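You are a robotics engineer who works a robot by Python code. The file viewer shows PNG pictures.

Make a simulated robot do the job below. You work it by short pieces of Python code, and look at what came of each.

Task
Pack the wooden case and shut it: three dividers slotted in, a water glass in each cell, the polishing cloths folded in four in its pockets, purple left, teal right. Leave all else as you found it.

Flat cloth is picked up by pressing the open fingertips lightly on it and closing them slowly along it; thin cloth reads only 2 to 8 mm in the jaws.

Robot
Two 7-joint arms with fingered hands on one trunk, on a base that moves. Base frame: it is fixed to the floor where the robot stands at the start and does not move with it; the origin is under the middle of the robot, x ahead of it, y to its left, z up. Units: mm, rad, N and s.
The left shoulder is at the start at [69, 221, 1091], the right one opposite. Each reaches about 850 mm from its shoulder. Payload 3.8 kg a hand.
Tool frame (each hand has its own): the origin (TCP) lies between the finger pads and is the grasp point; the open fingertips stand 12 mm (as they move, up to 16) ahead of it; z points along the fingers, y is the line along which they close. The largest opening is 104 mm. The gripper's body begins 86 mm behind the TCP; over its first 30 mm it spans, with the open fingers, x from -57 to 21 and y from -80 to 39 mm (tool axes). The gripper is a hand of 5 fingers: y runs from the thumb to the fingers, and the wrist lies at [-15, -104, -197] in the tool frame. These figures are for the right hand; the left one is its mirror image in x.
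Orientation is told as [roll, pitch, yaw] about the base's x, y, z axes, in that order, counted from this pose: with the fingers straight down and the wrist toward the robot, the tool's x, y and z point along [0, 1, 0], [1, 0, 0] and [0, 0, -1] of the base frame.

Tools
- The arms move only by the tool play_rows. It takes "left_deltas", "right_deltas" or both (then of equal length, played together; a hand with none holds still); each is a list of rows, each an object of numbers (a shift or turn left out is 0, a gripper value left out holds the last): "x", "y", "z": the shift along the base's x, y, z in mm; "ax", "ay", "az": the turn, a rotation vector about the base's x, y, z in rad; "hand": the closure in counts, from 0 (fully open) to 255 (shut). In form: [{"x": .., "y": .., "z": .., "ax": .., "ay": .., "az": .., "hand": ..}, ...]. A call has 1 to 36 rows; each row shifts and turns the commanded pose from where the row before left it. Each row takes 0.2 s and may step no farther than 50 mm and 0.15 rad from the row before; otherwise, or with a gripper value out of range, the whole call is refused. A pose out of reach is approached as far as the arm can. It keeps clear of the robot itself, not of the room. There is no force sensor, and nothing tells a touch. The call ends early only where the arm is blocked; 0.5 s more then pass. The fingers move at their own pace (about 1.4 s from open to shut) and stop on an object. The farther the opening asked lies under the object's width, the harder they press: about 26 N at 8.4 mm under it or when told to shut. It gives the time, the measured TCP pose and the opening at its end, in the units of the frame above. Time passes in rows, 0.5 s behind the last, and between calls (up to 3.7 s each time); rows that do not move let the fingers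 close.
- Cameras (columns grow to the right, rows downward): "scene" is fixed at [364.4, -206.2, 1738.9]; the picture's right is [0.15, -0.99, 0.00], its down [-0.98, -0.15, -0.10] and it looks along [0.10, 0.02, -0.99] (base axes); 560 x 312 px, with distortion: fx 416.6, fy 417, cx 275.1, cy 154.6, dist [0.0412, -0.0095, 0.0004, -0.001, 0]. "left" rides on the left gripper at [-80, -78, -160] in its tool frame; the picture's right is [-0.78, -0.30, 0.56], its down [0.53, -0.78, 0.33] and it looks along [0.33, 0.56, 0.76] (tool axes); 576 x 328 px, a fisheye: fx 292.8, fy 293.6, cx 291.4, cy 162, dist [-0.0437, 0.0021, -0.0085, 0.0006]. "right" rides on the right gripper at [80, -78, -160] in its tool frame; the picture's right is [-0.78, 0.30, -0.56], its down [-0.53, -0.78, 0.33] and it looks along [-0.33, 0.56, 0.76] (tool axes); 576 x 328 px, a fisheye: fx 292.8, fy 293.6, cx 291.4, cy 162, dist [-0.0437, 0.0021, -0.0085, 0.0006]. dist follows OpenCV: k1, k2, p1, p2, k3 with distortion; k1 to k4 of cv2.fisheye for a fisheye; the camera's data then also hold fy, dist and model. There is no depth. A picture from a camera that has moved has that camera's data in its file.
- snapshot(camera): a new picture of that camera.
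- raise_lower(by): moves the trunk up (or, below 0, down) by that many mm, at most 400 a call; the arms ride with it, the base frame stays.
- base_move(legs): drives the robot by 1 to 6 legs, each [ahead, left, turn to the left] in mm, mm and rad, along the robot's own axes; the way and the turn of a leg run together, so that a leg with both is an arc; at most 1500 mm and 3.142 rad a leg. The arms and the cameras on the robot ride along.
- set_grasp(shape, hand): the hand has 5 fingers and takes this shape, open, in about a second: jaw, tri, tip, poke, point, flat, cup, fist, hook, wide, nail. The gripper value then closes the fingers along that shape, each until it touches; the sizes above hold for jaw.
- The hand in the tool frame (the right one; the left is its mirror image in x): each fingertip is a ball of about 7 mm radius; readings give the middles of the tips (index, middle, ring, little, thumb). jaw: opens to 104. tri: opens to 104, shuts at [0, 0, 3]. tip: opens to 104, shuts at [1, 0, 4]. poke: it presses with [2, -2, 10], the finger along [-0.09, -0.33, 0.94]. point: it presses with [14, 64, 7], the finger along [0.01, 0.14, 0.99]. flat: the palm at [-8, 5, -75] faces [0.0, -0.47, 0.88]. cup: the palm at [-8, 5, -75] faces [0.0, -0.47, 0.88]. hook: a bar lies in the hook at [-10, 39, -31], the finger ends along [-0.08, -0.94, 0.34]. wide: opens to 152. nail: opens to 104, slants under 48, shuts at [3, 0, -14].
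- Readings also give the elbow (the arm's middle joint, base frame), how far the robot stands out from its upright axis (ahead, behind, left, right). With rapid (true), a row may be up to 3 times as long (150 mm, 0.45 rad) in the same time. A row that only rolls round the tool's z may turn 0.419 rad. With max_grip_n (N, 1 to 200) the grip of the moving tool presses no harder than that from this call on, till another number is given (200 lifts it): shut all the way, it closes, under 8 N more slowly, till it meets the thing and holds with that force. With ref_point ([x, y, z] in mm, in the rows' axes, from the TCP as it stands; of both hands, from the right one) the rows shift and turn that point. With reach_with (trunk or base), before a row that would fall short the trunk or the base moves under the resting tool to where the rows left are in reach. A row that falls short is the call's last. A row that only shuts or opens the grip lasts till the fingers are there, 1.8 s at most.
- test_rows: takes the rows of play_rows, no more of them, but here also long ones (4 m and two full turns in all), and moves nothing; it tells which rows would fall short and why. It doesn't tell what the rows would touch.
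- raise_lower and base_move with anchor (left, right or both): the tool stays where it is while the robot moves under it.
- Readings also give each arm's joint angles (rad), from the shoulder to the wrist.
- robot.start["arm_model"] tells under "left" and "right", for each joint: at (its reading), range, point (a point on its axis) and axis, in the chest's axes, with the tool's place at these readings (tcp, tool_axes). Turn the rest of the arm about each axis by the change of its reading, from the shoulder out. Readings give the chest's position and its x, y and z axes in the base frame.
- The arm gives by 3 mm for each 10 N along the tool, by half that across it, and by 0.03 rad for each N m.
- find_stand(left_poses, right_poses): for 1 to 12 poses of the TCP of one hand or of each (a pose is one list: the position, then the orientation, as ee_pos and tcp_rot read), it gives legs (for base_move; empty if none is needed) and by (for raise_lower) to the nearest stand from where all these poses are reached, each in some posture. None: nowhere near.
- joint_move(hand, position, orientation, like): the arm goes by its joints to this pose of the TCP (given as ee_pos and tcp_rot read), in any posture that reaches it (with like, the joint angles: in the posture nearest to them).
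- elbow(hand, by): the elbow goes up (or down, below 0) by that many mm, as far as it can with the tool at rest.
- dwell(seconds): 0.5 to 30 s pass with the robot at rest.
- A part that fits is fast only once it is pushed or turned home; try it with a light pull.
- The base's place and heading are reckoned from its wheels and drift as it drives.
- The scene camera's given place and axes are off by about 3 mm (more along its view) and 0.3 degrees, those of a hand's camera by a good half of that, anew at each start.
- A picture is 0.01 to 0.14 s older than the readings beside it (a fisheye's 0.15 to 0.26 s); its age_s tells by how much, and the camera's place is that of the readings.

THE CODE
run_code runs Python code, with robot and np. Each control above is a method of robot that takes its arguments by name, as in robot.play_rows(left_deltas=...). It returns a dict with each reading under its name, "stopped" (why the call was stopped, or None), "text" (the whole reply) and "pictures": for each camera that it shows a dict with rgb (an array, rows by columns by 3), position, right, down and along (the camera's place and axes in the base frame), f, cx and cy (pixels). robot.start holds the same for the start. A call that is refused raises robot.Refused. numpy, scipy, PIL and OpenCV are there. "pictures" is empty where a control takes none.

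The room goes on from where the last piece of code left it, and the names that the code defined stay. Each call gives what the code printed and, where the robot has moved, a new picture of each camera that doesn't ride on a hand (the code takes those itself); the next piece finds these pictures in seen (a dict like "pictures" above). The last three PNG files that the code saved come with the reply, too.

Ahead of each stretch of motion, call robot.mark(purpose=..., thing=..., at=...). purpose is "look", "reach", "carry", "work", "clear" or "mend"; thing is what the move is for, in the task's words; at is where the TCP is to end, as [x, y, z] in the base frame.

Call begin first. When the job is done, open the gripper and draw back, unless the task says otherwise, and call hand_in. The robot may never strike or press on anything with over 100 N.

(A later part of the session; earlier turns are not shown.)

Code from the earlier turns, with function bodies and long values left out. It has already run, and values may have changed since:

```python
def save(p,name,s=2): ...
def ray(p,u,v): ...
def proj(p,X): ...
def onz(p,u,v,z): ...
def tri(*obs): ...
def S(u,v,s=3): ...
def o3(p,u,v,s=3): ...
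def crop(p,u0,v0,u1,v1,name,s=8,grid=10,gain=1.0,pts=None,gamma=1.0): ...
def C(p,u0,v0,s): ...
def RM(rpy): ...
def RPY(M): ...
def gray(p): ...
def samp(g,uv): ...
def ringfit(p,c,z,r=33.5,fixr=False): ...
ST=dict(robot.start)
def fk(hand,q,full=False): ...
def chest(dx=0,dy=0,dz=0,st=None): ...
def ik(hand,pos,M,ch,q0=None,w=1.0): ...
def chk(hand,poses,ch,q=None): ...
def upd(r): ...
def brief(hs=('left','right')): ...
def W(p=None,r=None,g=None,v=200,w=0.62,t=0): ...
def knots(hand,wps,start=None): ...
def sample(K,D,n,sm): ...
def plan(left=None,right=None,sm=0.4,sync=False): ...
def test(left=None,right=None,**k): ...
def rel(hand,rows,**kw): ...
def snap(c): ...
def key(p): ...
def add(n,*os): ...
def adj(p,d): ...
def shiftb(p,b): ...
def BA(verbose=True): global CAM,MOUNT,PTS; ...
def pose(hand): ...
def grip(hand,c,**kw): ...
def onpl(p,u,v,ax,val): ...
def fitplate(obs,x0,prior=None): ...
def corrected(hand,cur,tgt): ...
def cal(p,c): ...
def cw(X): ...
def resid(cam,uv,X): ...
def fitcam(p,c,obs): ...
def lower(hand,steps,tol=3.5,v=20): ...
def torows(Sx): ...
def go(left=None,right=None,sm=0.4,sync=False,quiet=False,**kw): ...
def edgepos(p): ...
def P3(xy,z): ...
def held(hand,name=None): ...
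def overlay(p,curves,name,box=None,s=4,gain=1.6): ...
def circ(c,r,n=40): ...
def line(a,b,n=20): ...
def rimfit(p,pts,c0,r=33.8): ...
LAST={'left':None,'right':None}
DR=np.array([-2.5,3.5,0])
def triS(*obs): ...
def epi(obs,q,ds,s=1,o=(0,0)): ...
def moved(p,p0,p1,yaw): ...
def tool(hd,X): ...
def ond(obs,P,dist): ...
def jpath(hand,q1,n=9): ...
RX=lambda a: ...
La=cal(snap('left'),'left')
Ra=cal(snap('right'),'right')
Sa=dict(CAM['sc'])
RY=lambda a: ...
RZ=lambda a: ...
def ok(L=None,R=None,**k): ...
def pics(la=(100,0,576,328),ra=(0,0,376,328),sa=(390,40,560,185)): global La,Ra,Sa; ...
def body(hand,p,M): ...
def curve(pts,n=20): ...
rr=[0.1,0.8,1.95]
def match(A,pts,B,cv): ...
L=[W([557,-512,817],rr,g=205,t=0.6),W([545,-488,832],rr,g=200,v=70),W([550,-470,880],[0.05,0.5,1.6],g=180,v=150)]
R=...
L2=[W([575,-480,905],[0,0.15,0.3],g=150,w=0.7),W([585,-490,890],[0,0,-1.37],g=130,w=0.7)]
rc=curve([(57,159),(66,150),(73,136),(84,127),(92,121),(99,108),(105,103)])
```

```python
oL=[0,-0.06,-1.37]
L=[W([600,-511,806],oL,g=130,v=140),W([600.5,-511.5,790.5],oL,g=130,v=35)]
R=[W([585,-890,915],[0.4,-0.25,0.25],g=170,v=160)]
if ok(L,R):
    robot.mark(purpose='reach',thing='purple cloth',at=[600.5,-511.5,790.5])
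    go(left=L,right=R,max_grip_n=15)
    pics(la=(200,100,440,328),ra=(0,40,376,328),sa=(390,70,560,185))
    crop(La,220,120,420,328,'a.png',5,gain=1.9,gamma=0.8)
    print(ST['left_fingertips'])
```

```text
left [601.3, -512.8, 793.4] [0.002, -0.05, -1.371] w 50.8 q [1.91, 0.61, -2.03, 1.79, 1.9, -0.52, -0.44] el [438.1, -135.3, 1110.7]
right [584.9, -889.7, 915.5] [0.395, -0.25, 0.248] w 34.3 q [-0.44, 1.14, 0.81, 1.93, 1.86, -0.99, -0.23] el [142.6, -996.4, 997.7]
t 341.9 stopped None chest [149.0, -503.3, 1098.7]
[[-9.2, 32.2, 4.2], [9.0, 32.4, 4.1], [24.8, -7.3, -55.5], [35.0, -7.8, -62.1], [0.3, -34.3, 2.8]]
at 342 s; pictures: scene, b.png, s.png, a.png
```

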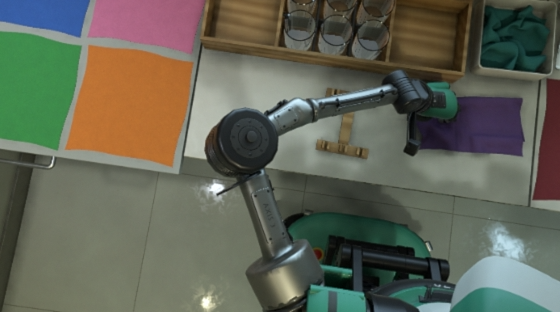

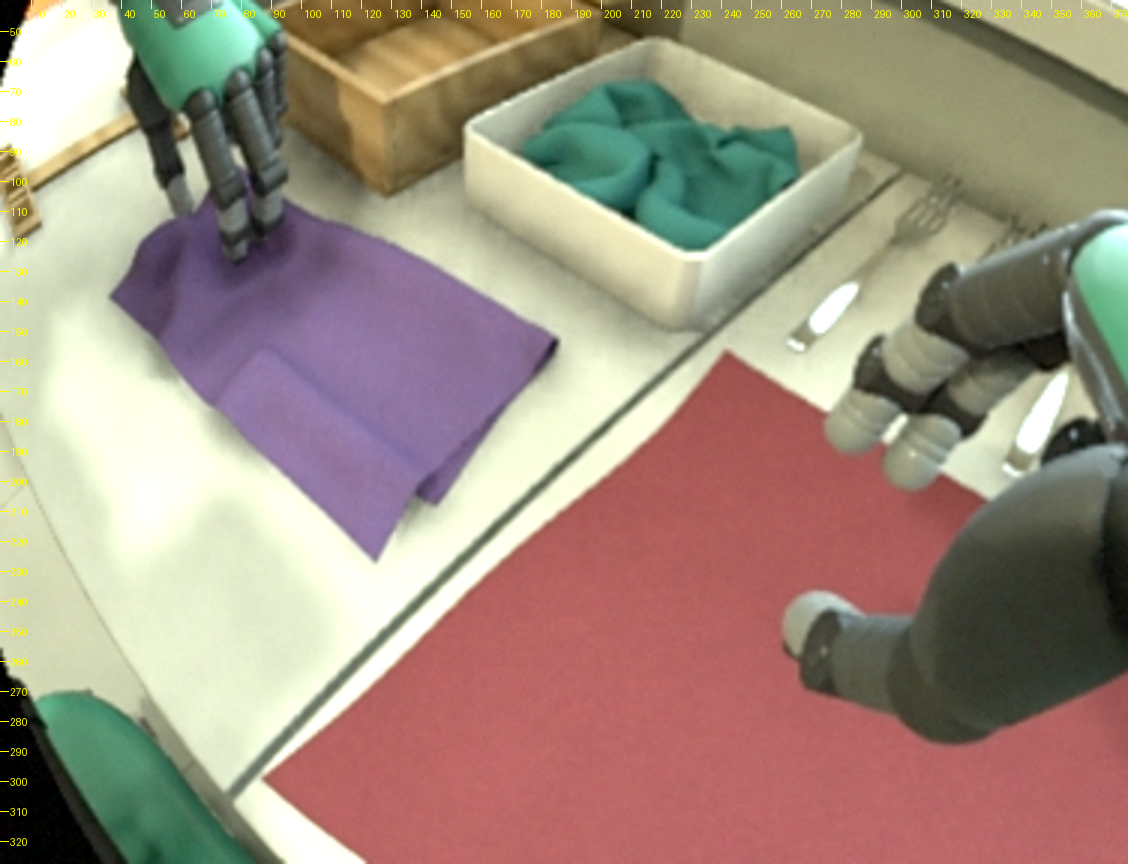

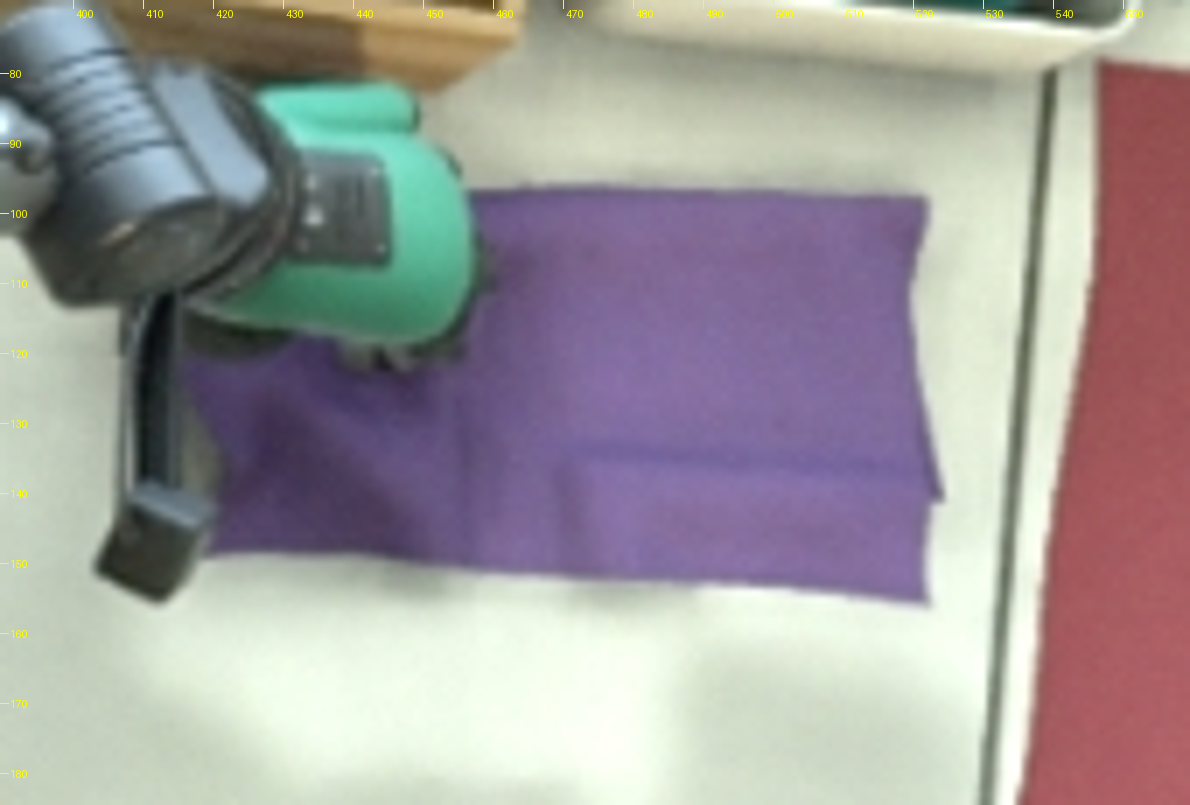

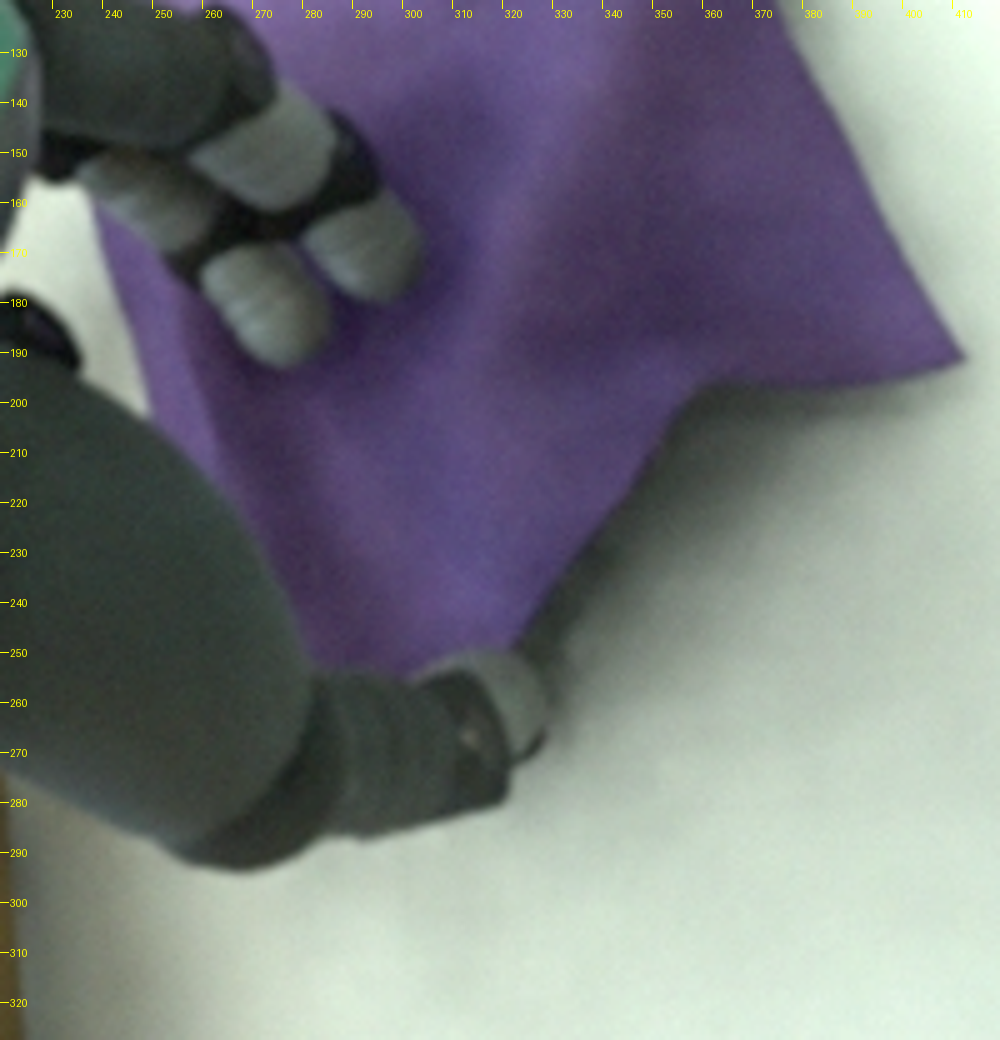

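```python
robot.mark(purpose='work',thing='purple cloth',at=[600.5,-511.5,792])
rows=[{'hand':c} for c in (144,158,172,186,200,214,228,242,255)]+[{},{}]
rel('left',rows,max_grip_n=15)
print(ST['left_fingertips'])
pics(la=None,ra=(0,40,250,260),sa=(390,70,560,185))
crop(La,220,100,440,328,'a.png',5,gain=1.9,gamma=0.8)
```

```text
left [602.7, -513.0, 792.3] [0.002, -0.057, -1.372] w 10.2 q [1.9, 0.62, -2.02, 1.79, 1.9, -0.51, -0.45] el [439.4, -131.9, 1106.9]
t 345.9 stopped None chest [148.6, -503.0, 1097.4]
[[-9.1, 9.9, 2.5], [9.2, 9.7, 2.0], [25.3, -3.8, -65.5], [37.1, -6.4, -70.4], [-0.9, -3.9, 0.3]]
at 346 s; pictures: scene, b.png, s.png, a.png
```

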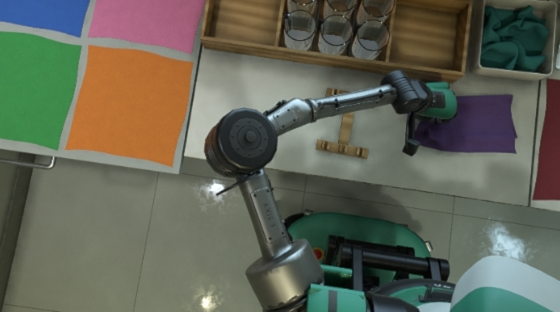

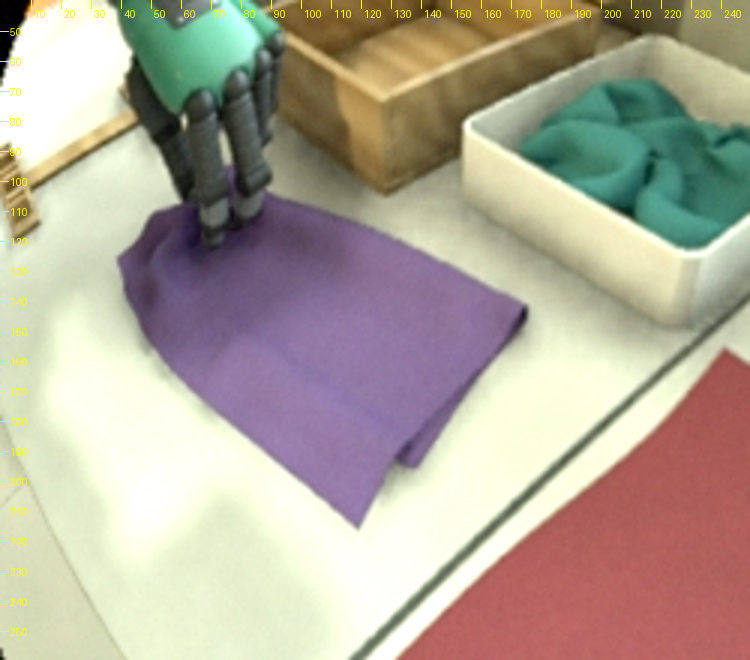

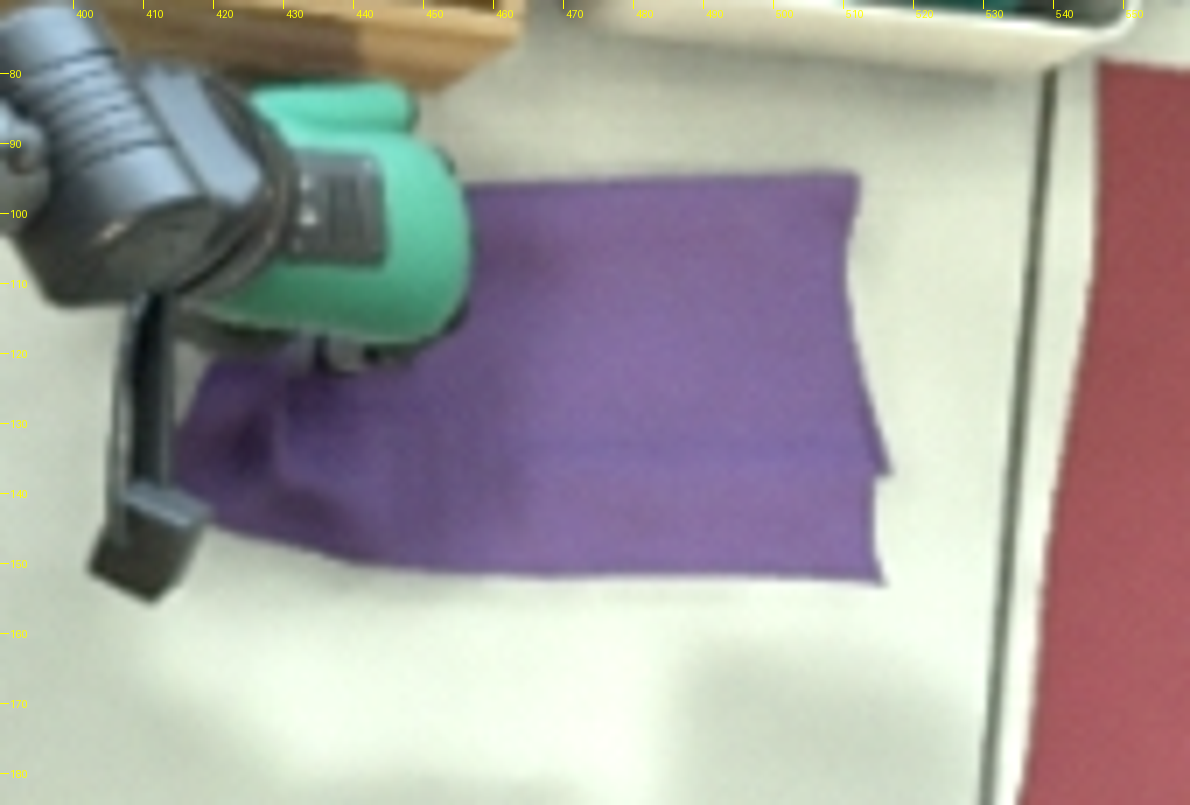

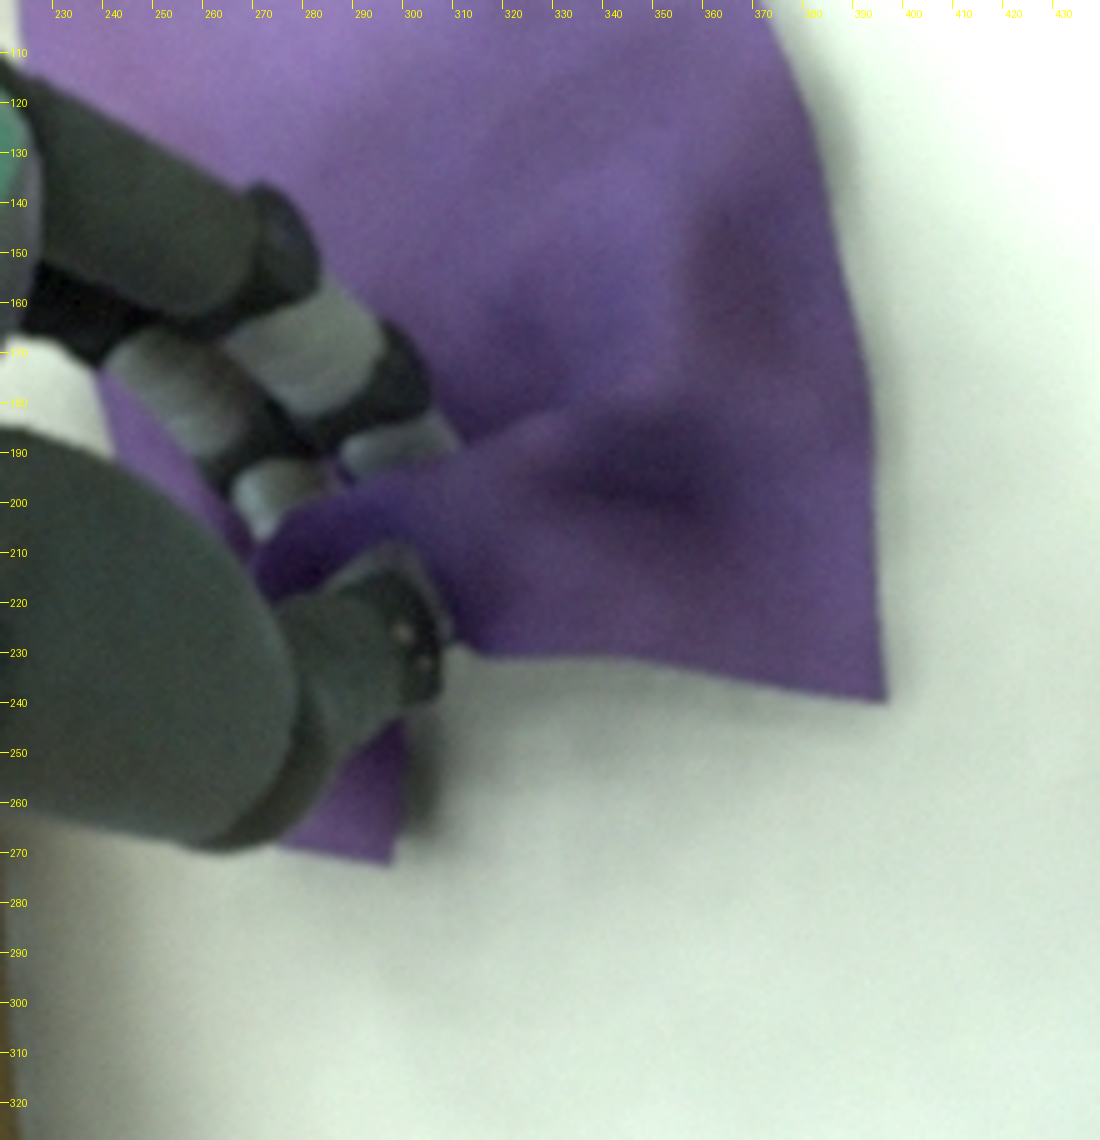

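```python
for u,v in [(517,137),(516,153),(512,94.5)]: print((onz(Sa,u,v,781)+DR).round(0))
LAST['left']=None
for pf in (0.6,0.45,0.3):
    L=[W([606,-530,832],[0,-0.03,-1.37],v=90),W([615,-583,866],[0,0.15,-1.37],v=100),W([622,-622,853],[0,pf*0.7,-1.37],v=90),W([627,-646,824],[0,pf,-1.37],v=70)]
    if ok(L,None): break
print(pf)
robot.mark(purpose='work',thing='purple cloth',at=[627,-646,824])
go(left=L)
pics(la=None,ra=(0,40,250,260),sa=(390,70,560,185))
crop(La,180,60,480,328,'a.png',4,gain=1.9,gamma=0.8)
crop(Ra,40,40,250,240,'b.png',5,gain=1.7,gamma=0.8)
```

```text
[ 585. -722.  781.]
[ 548. -723.  781.]
[ 682. -701.  781.]
0.6
left [624.4, -643.5, 820.1] [-0.006, 0.594, -1.368] w 6.6 q [1.83, -0.32, -1.89, 0.76, 1.88, -1.33, -0.34] el [452.7, -399.6, 1097.0]
t 349.0 stopped None chest [148.1, -504.1, 1099.3]
at 349 s; pictures: scene, s.png, a.png, b.png
```

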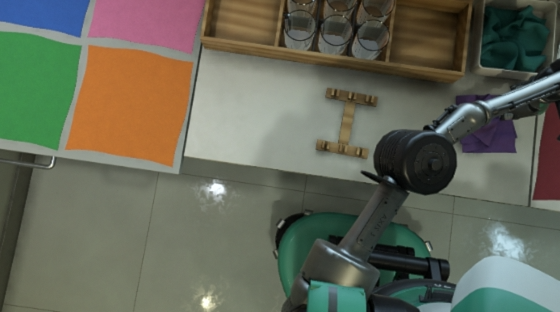

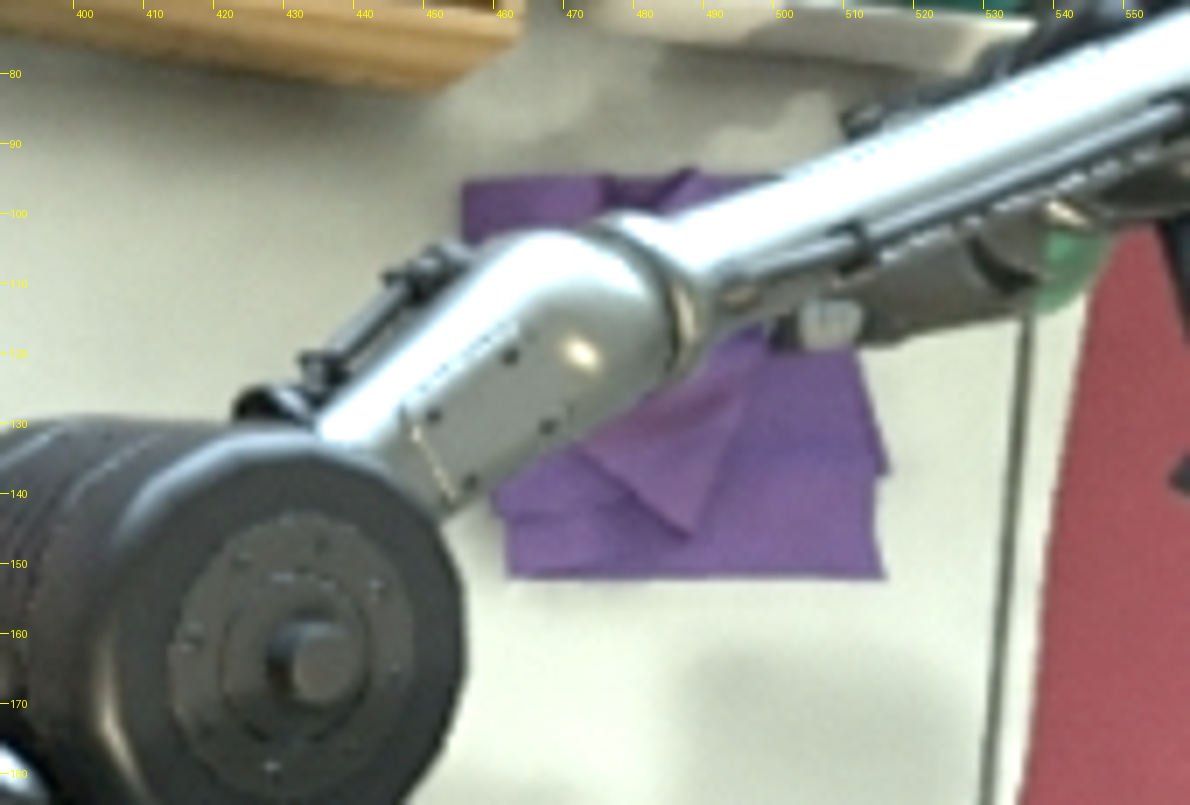

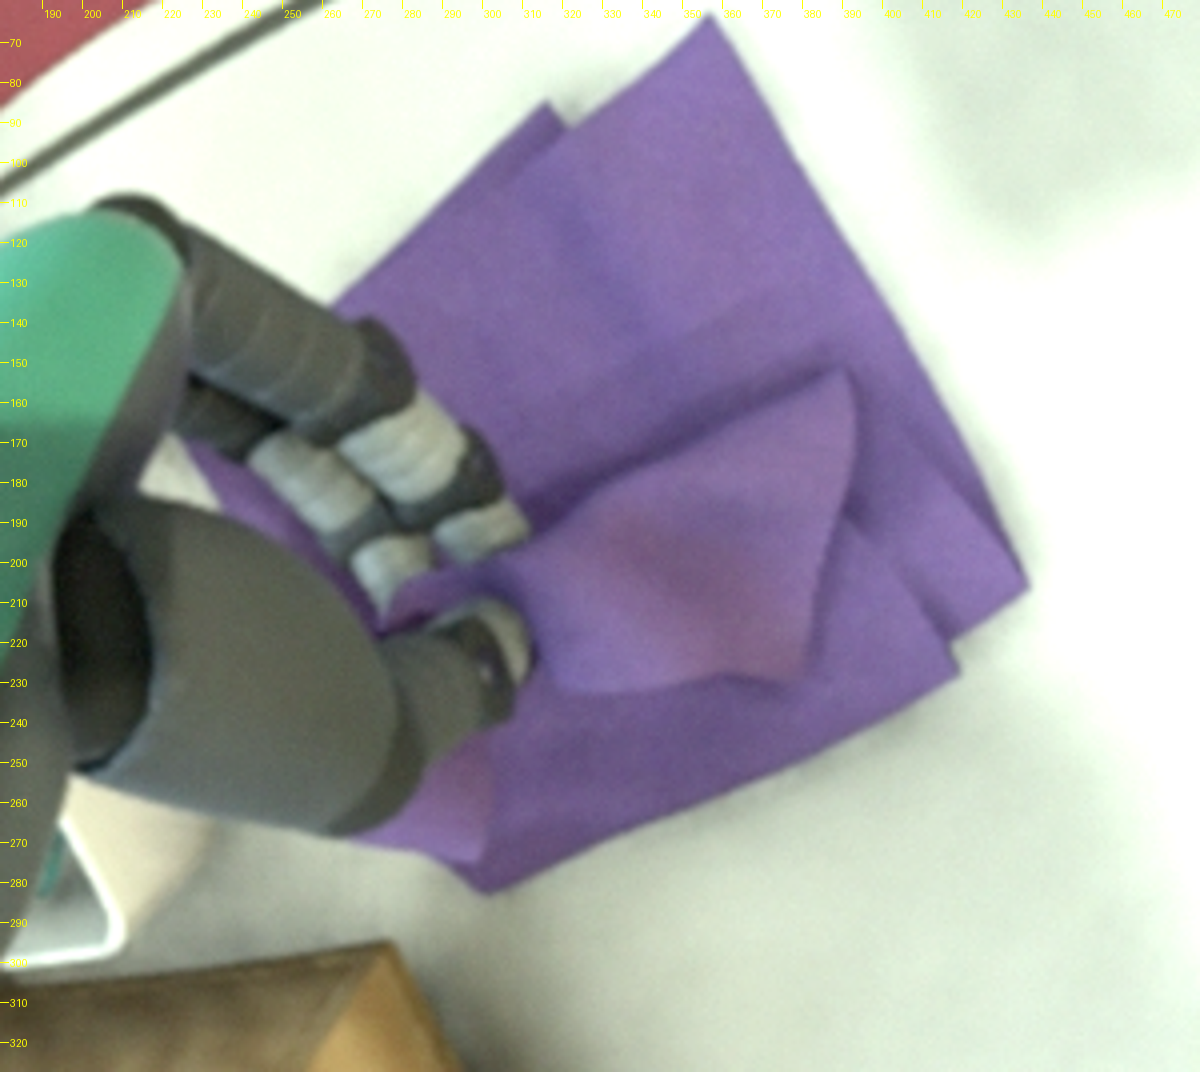

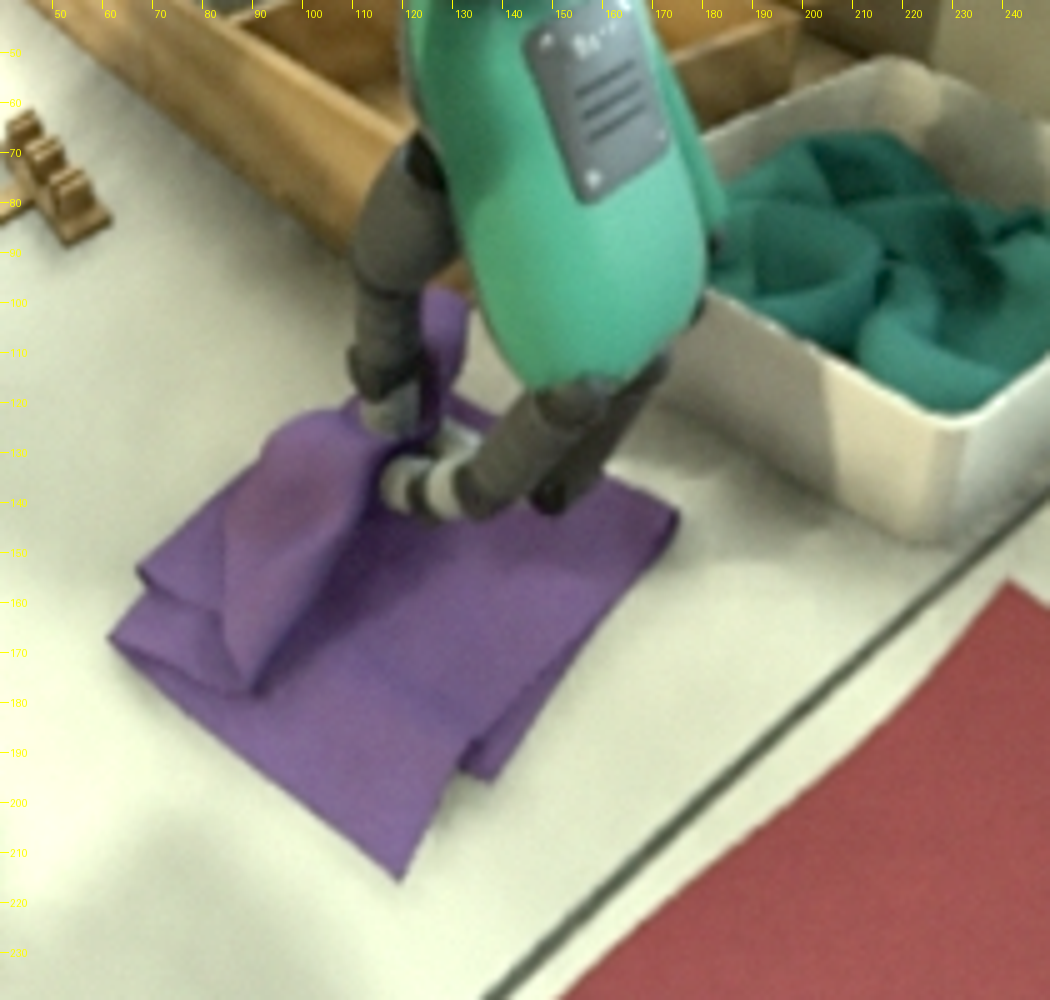

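```python
L=[W([626,-648,827],[0,0.6,-1.37],g=150,t=0.8),W([626,-660,860],[0,0.45,-1.37],g=130,v=70),W([615,-655,895],[0,0.05,-1.37],g=110,v=110)]
if ok(L,None):
    robot.mark(purpose='clear',thing='purple cloth',at=[615,-655,895])
    go(left=L)
    pics(la=None,ra=None,sa=(420,70,560,185))
    crop(La,200,60,480,328,'a.png',4,gain=1.9,gamma=0.8)
    crop(Ra,40,60,250,240,'b.png',5,gain=1.7,gamma=0.8)
```

```text
left [614.3, -654.9, 893.4] [0.001, 0.044, -1.368] w 58.4 q [1.7, 0.18, -1.46, 1.44, 1.56, -1.06, -0.13] el [480.8, -256.0, 1072.8]
t 351.8 stopped None chest [147.9, -502.5, 1097.4]
at 352 s; pictures: scene, s.png, a.png, b.png
```

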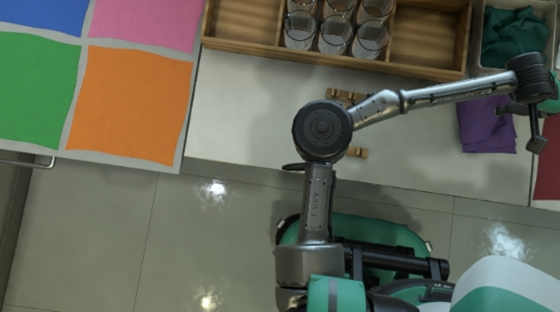

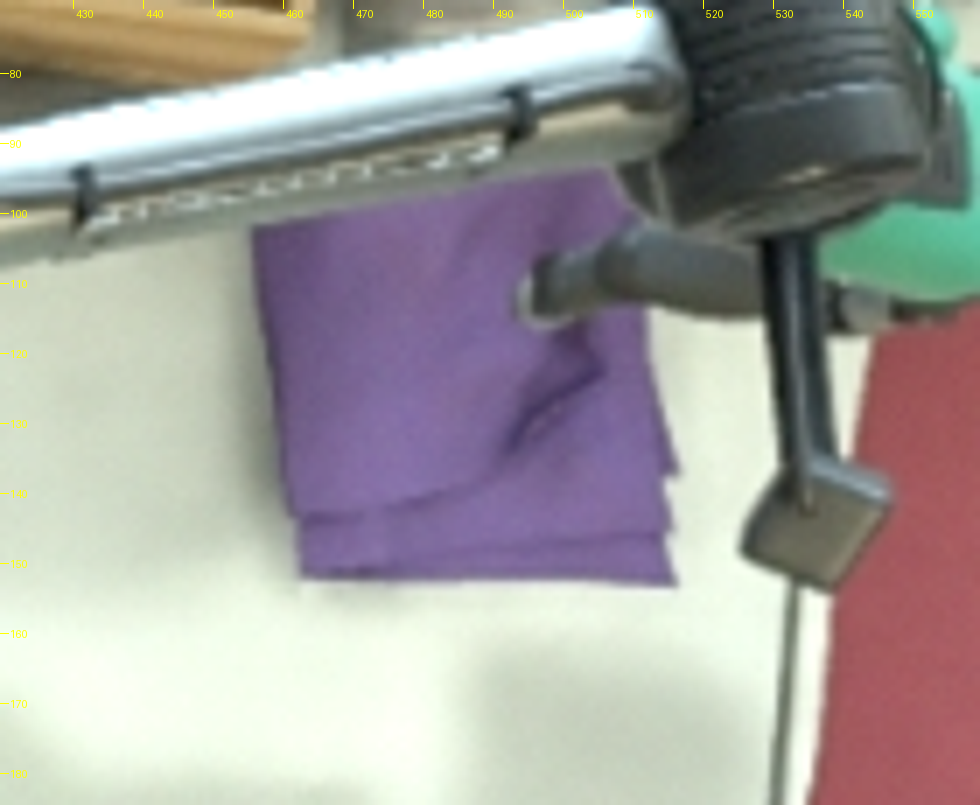

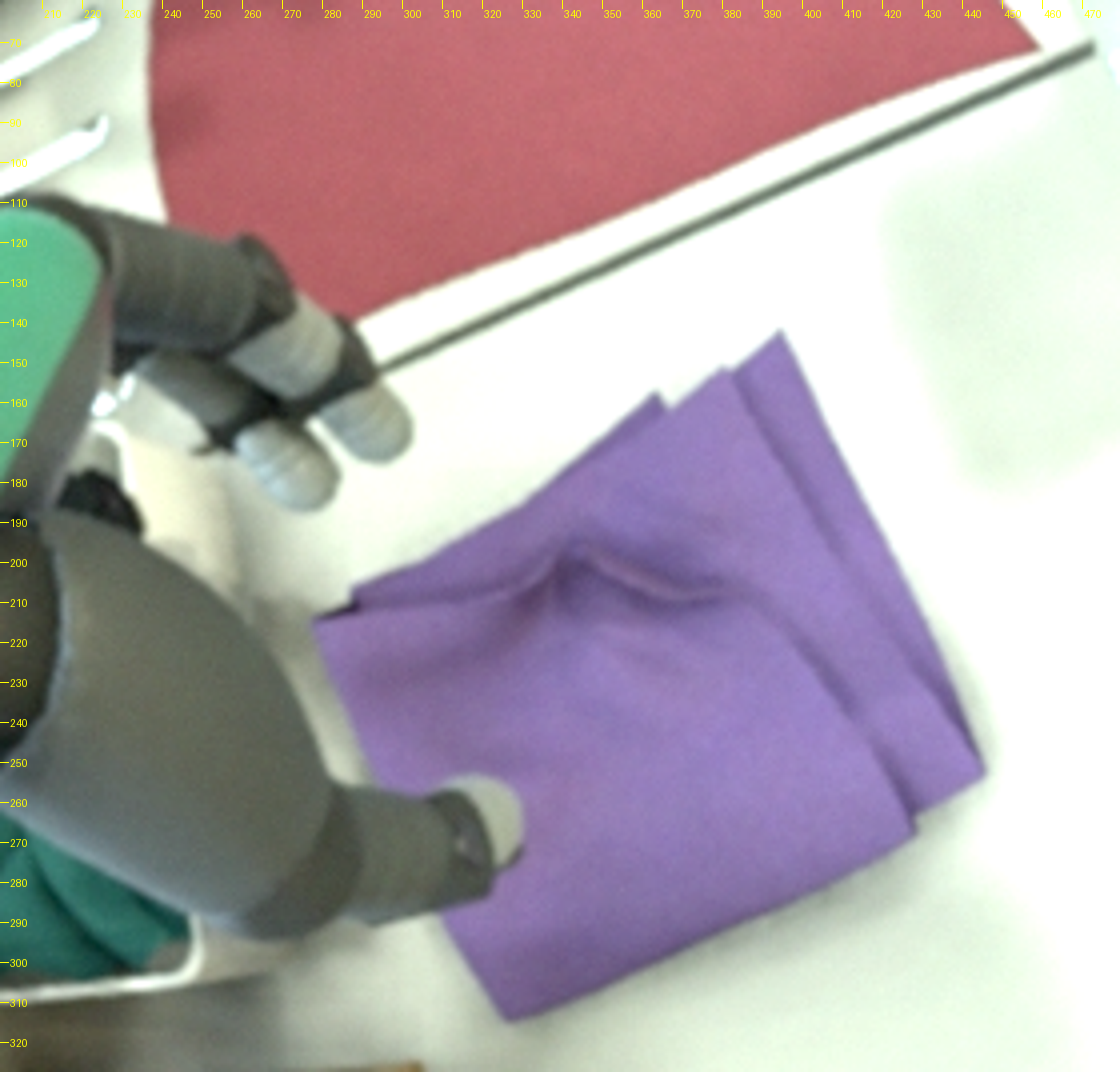

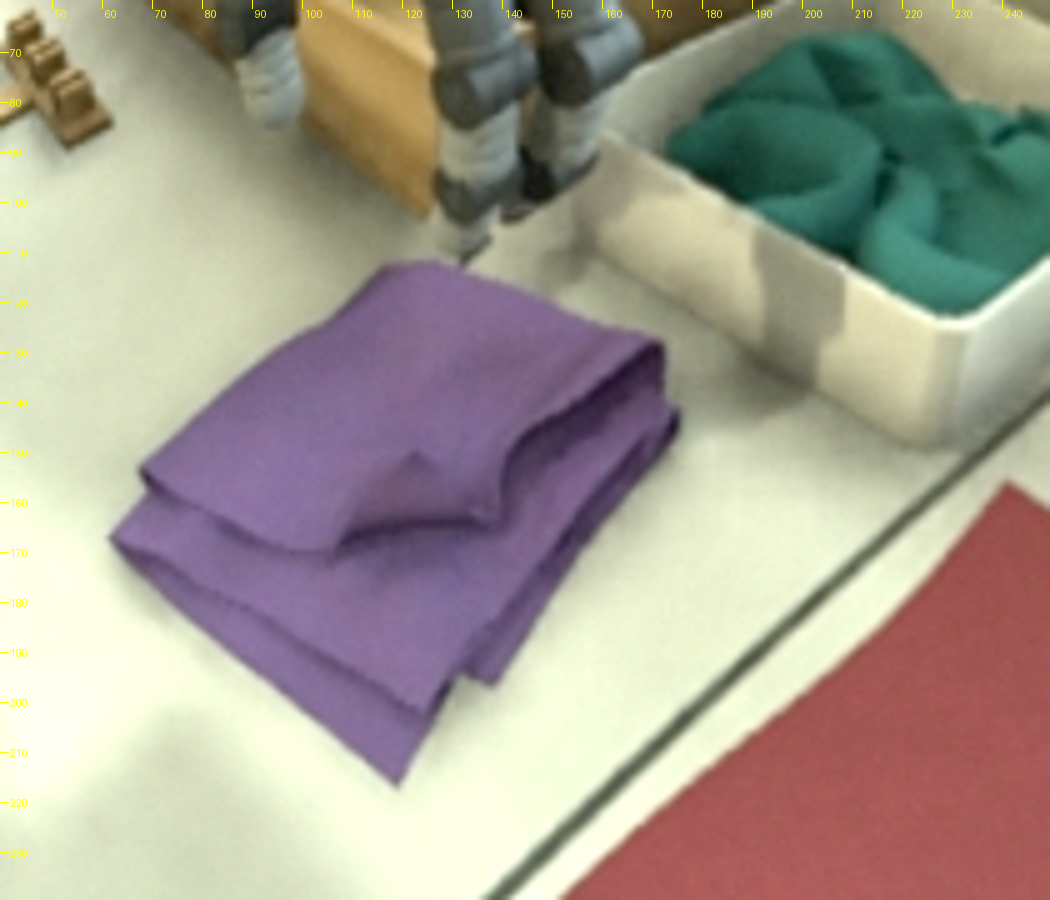

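```python
crop(La,310,170,410,240,'a.png',12,gain=1.5,gamma=0.9)
crop(Ra,90,130,160,190,'b.png',14,gain=2.0,gamma=0.8)
crop(Sa,480,108,520,150,'s.png',20,gain=2.0,gamma=0.8)
print('base1',triS((Ra,106,170),(La,383,207),(Sa,490,137)))
print('base2',triS((Ra,138.5,163),(La,343,195),(Sa,506,122)))
for p in [(352,202),(358,206),(364,208),(370,209)]: print('tip',p,triS((Ra,122,150),(La,*p)))
print('L3 corner',triS((Ra,124,202),(La,380,151),(Sa,516,145.5)))
print('spine near top',triS((Ra,67,153),(La,428,267),(Sa,461,143.5)))
print('spine near inner',triS((Ra,61,167),(La,446,252),(Sa,462,152)))
print('spine far',triS((Ra,117,113),(La,326,314)))
print('top far R',triS((Ra,171,128),(La,277,214)))
print('bot far R',triS((Ra,175,143),(La,287,207)))
```

```text
base1 (array([ 578.4, -663. ,  785.9]), [1.7, 3.2, 4.1])
base2 (array([ 615.3, -689.8,  791. ]), [1.8, 0.3, 1.7])
tip (352, 202) (array([ 602.5, -674. ,  812.3]), [1.8, 1.8])
tip (358, 206) (array([ 601.9, -670.5,  808.1]), [4.4, 4.4])
tip (364, 208) (array([ 600.2, -668.3,  805.5]), [7.1, 7.1])
tip (370, 209) (array([ 598.1, -666.8,  804. ]), [9.9, 9.9])
L3 corner (array([ 565.5, -719.5,  786.9]), [0.2, 1.5, 1.6])
spine near top (array([ 551.3, -596.6,  790.3]), [1.1, 1.5, 1.8])
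spine near inner (array([ 533. , -604.2,  782.6]), [1.0, 1.7, 1.6])
spine far (array([ 661.9, -575.7,  785.3]), [0.3, 0.3])
top far R (array([ 682. , -687.5,  810.1]), [1.4, 1.4])
bot far R (array([ 680. , -698.2,  791. ]), [1.6, 1.6])
at 352 s; pictures: a.png, b.png, s.png
```

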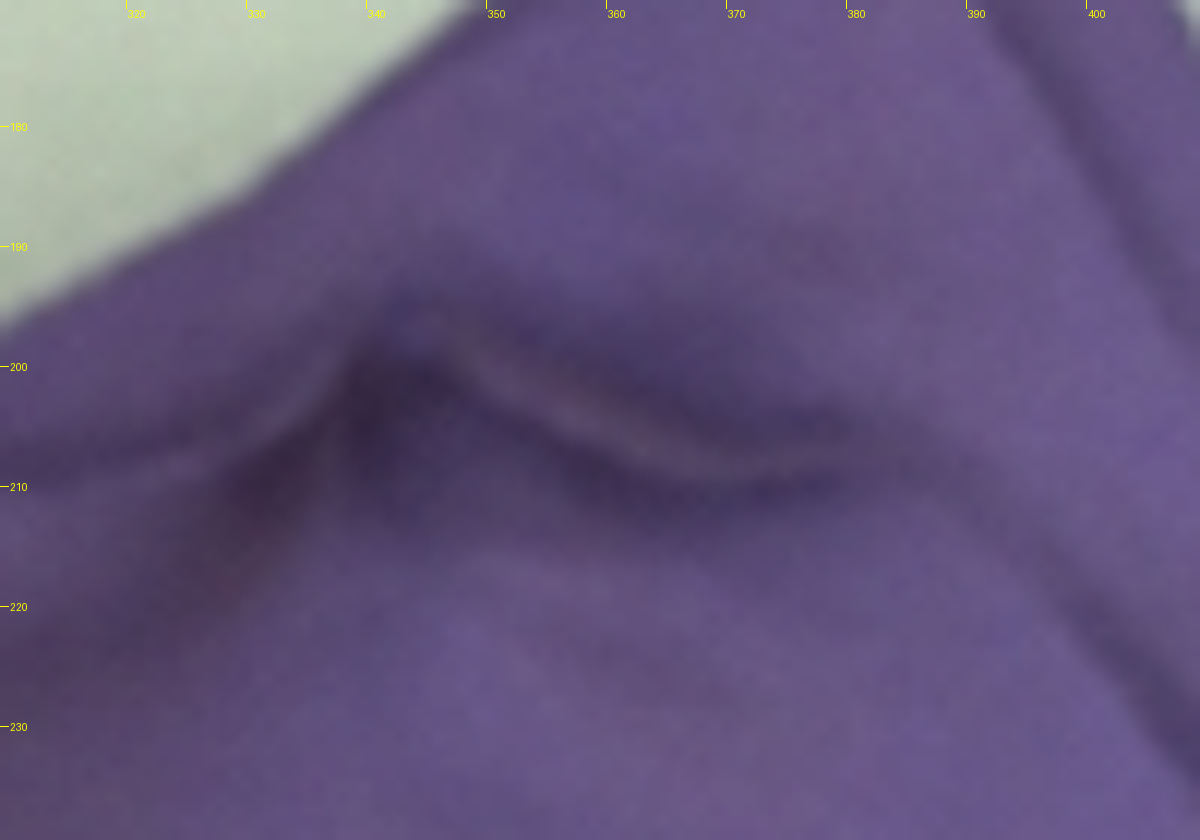

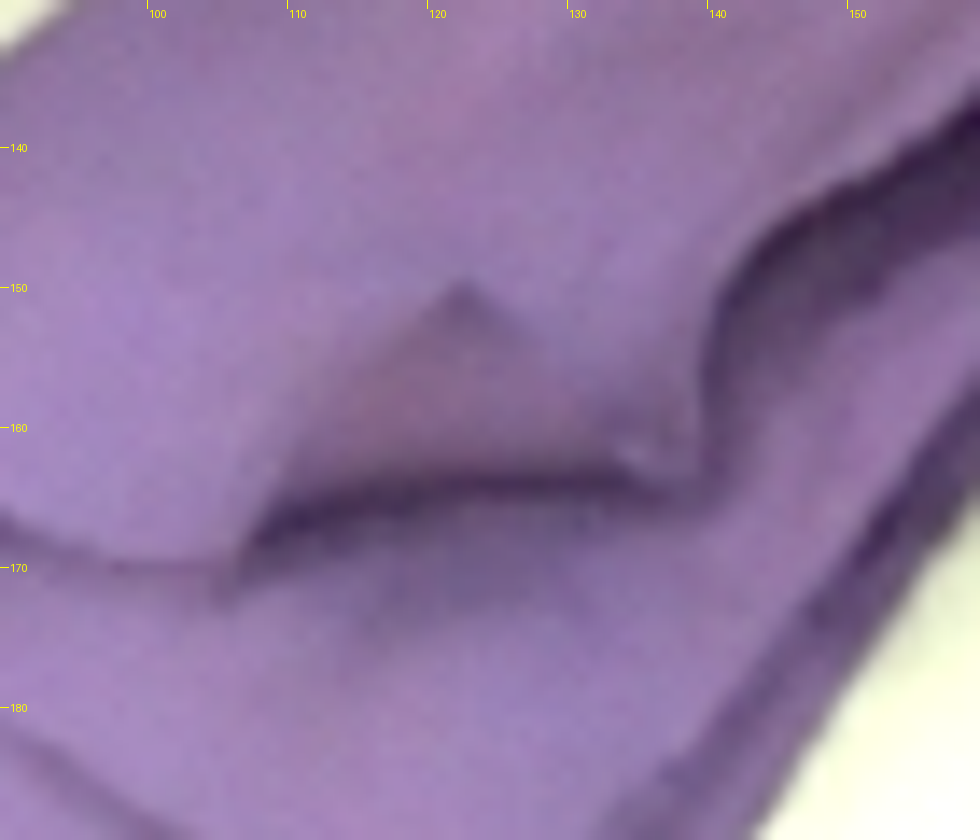

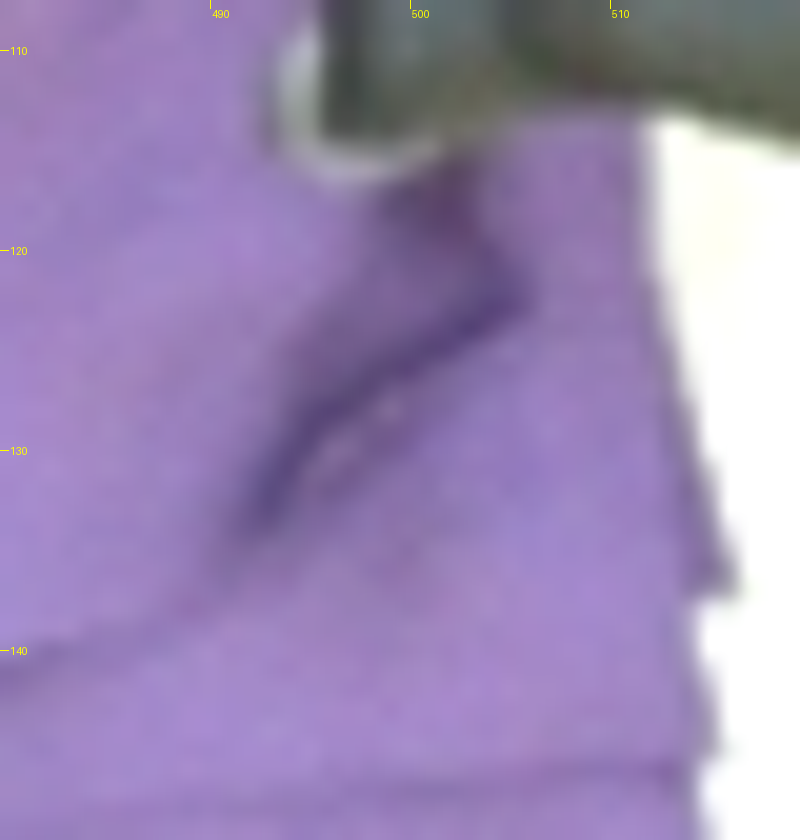

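```python
oS=[0,0.25,-1.7]
L=[W([611,-632,826],oS,g=135,v=130),W([594,-658,820],oS,v=55),W([592.5,-660,805.5],oS,v=35),W([592.5,-660,805.5],oS,t=1.4),W([596,-657,832],[0,0.15,-1.6],v=80),W([612,-641,830],[0,-0.025,-1.37],g=140,v=80)]
if ok(L,None):
    robot.mark(purpose='work',thing='purple cloth',at=[592.5,-660,805.5])
    go(left=L)
    pics(la=None,ra=None,sa=(420,70,560,185))
    crop(La,200,60,480,328,'a.png',4,gain=1.7,gamma=0.8)
    crop(Ra,40,60,250,240,'b.png',5,gain=1.7,gamma=0.8)
```

```text
left [610.7, -639.9, 830.6] [-0.004, -0.026, -1.368] w 47.2 q [1.57, 0.28, -1.52, 1.53, 1.48, -0.9, -0.16] el [468.9, -227.5, 1034.6]
t 356.6 stopped None chest [148.9, -502.3, 1099.1]
at 357 s; pictures: scene, s.png, a.png, b.png
```

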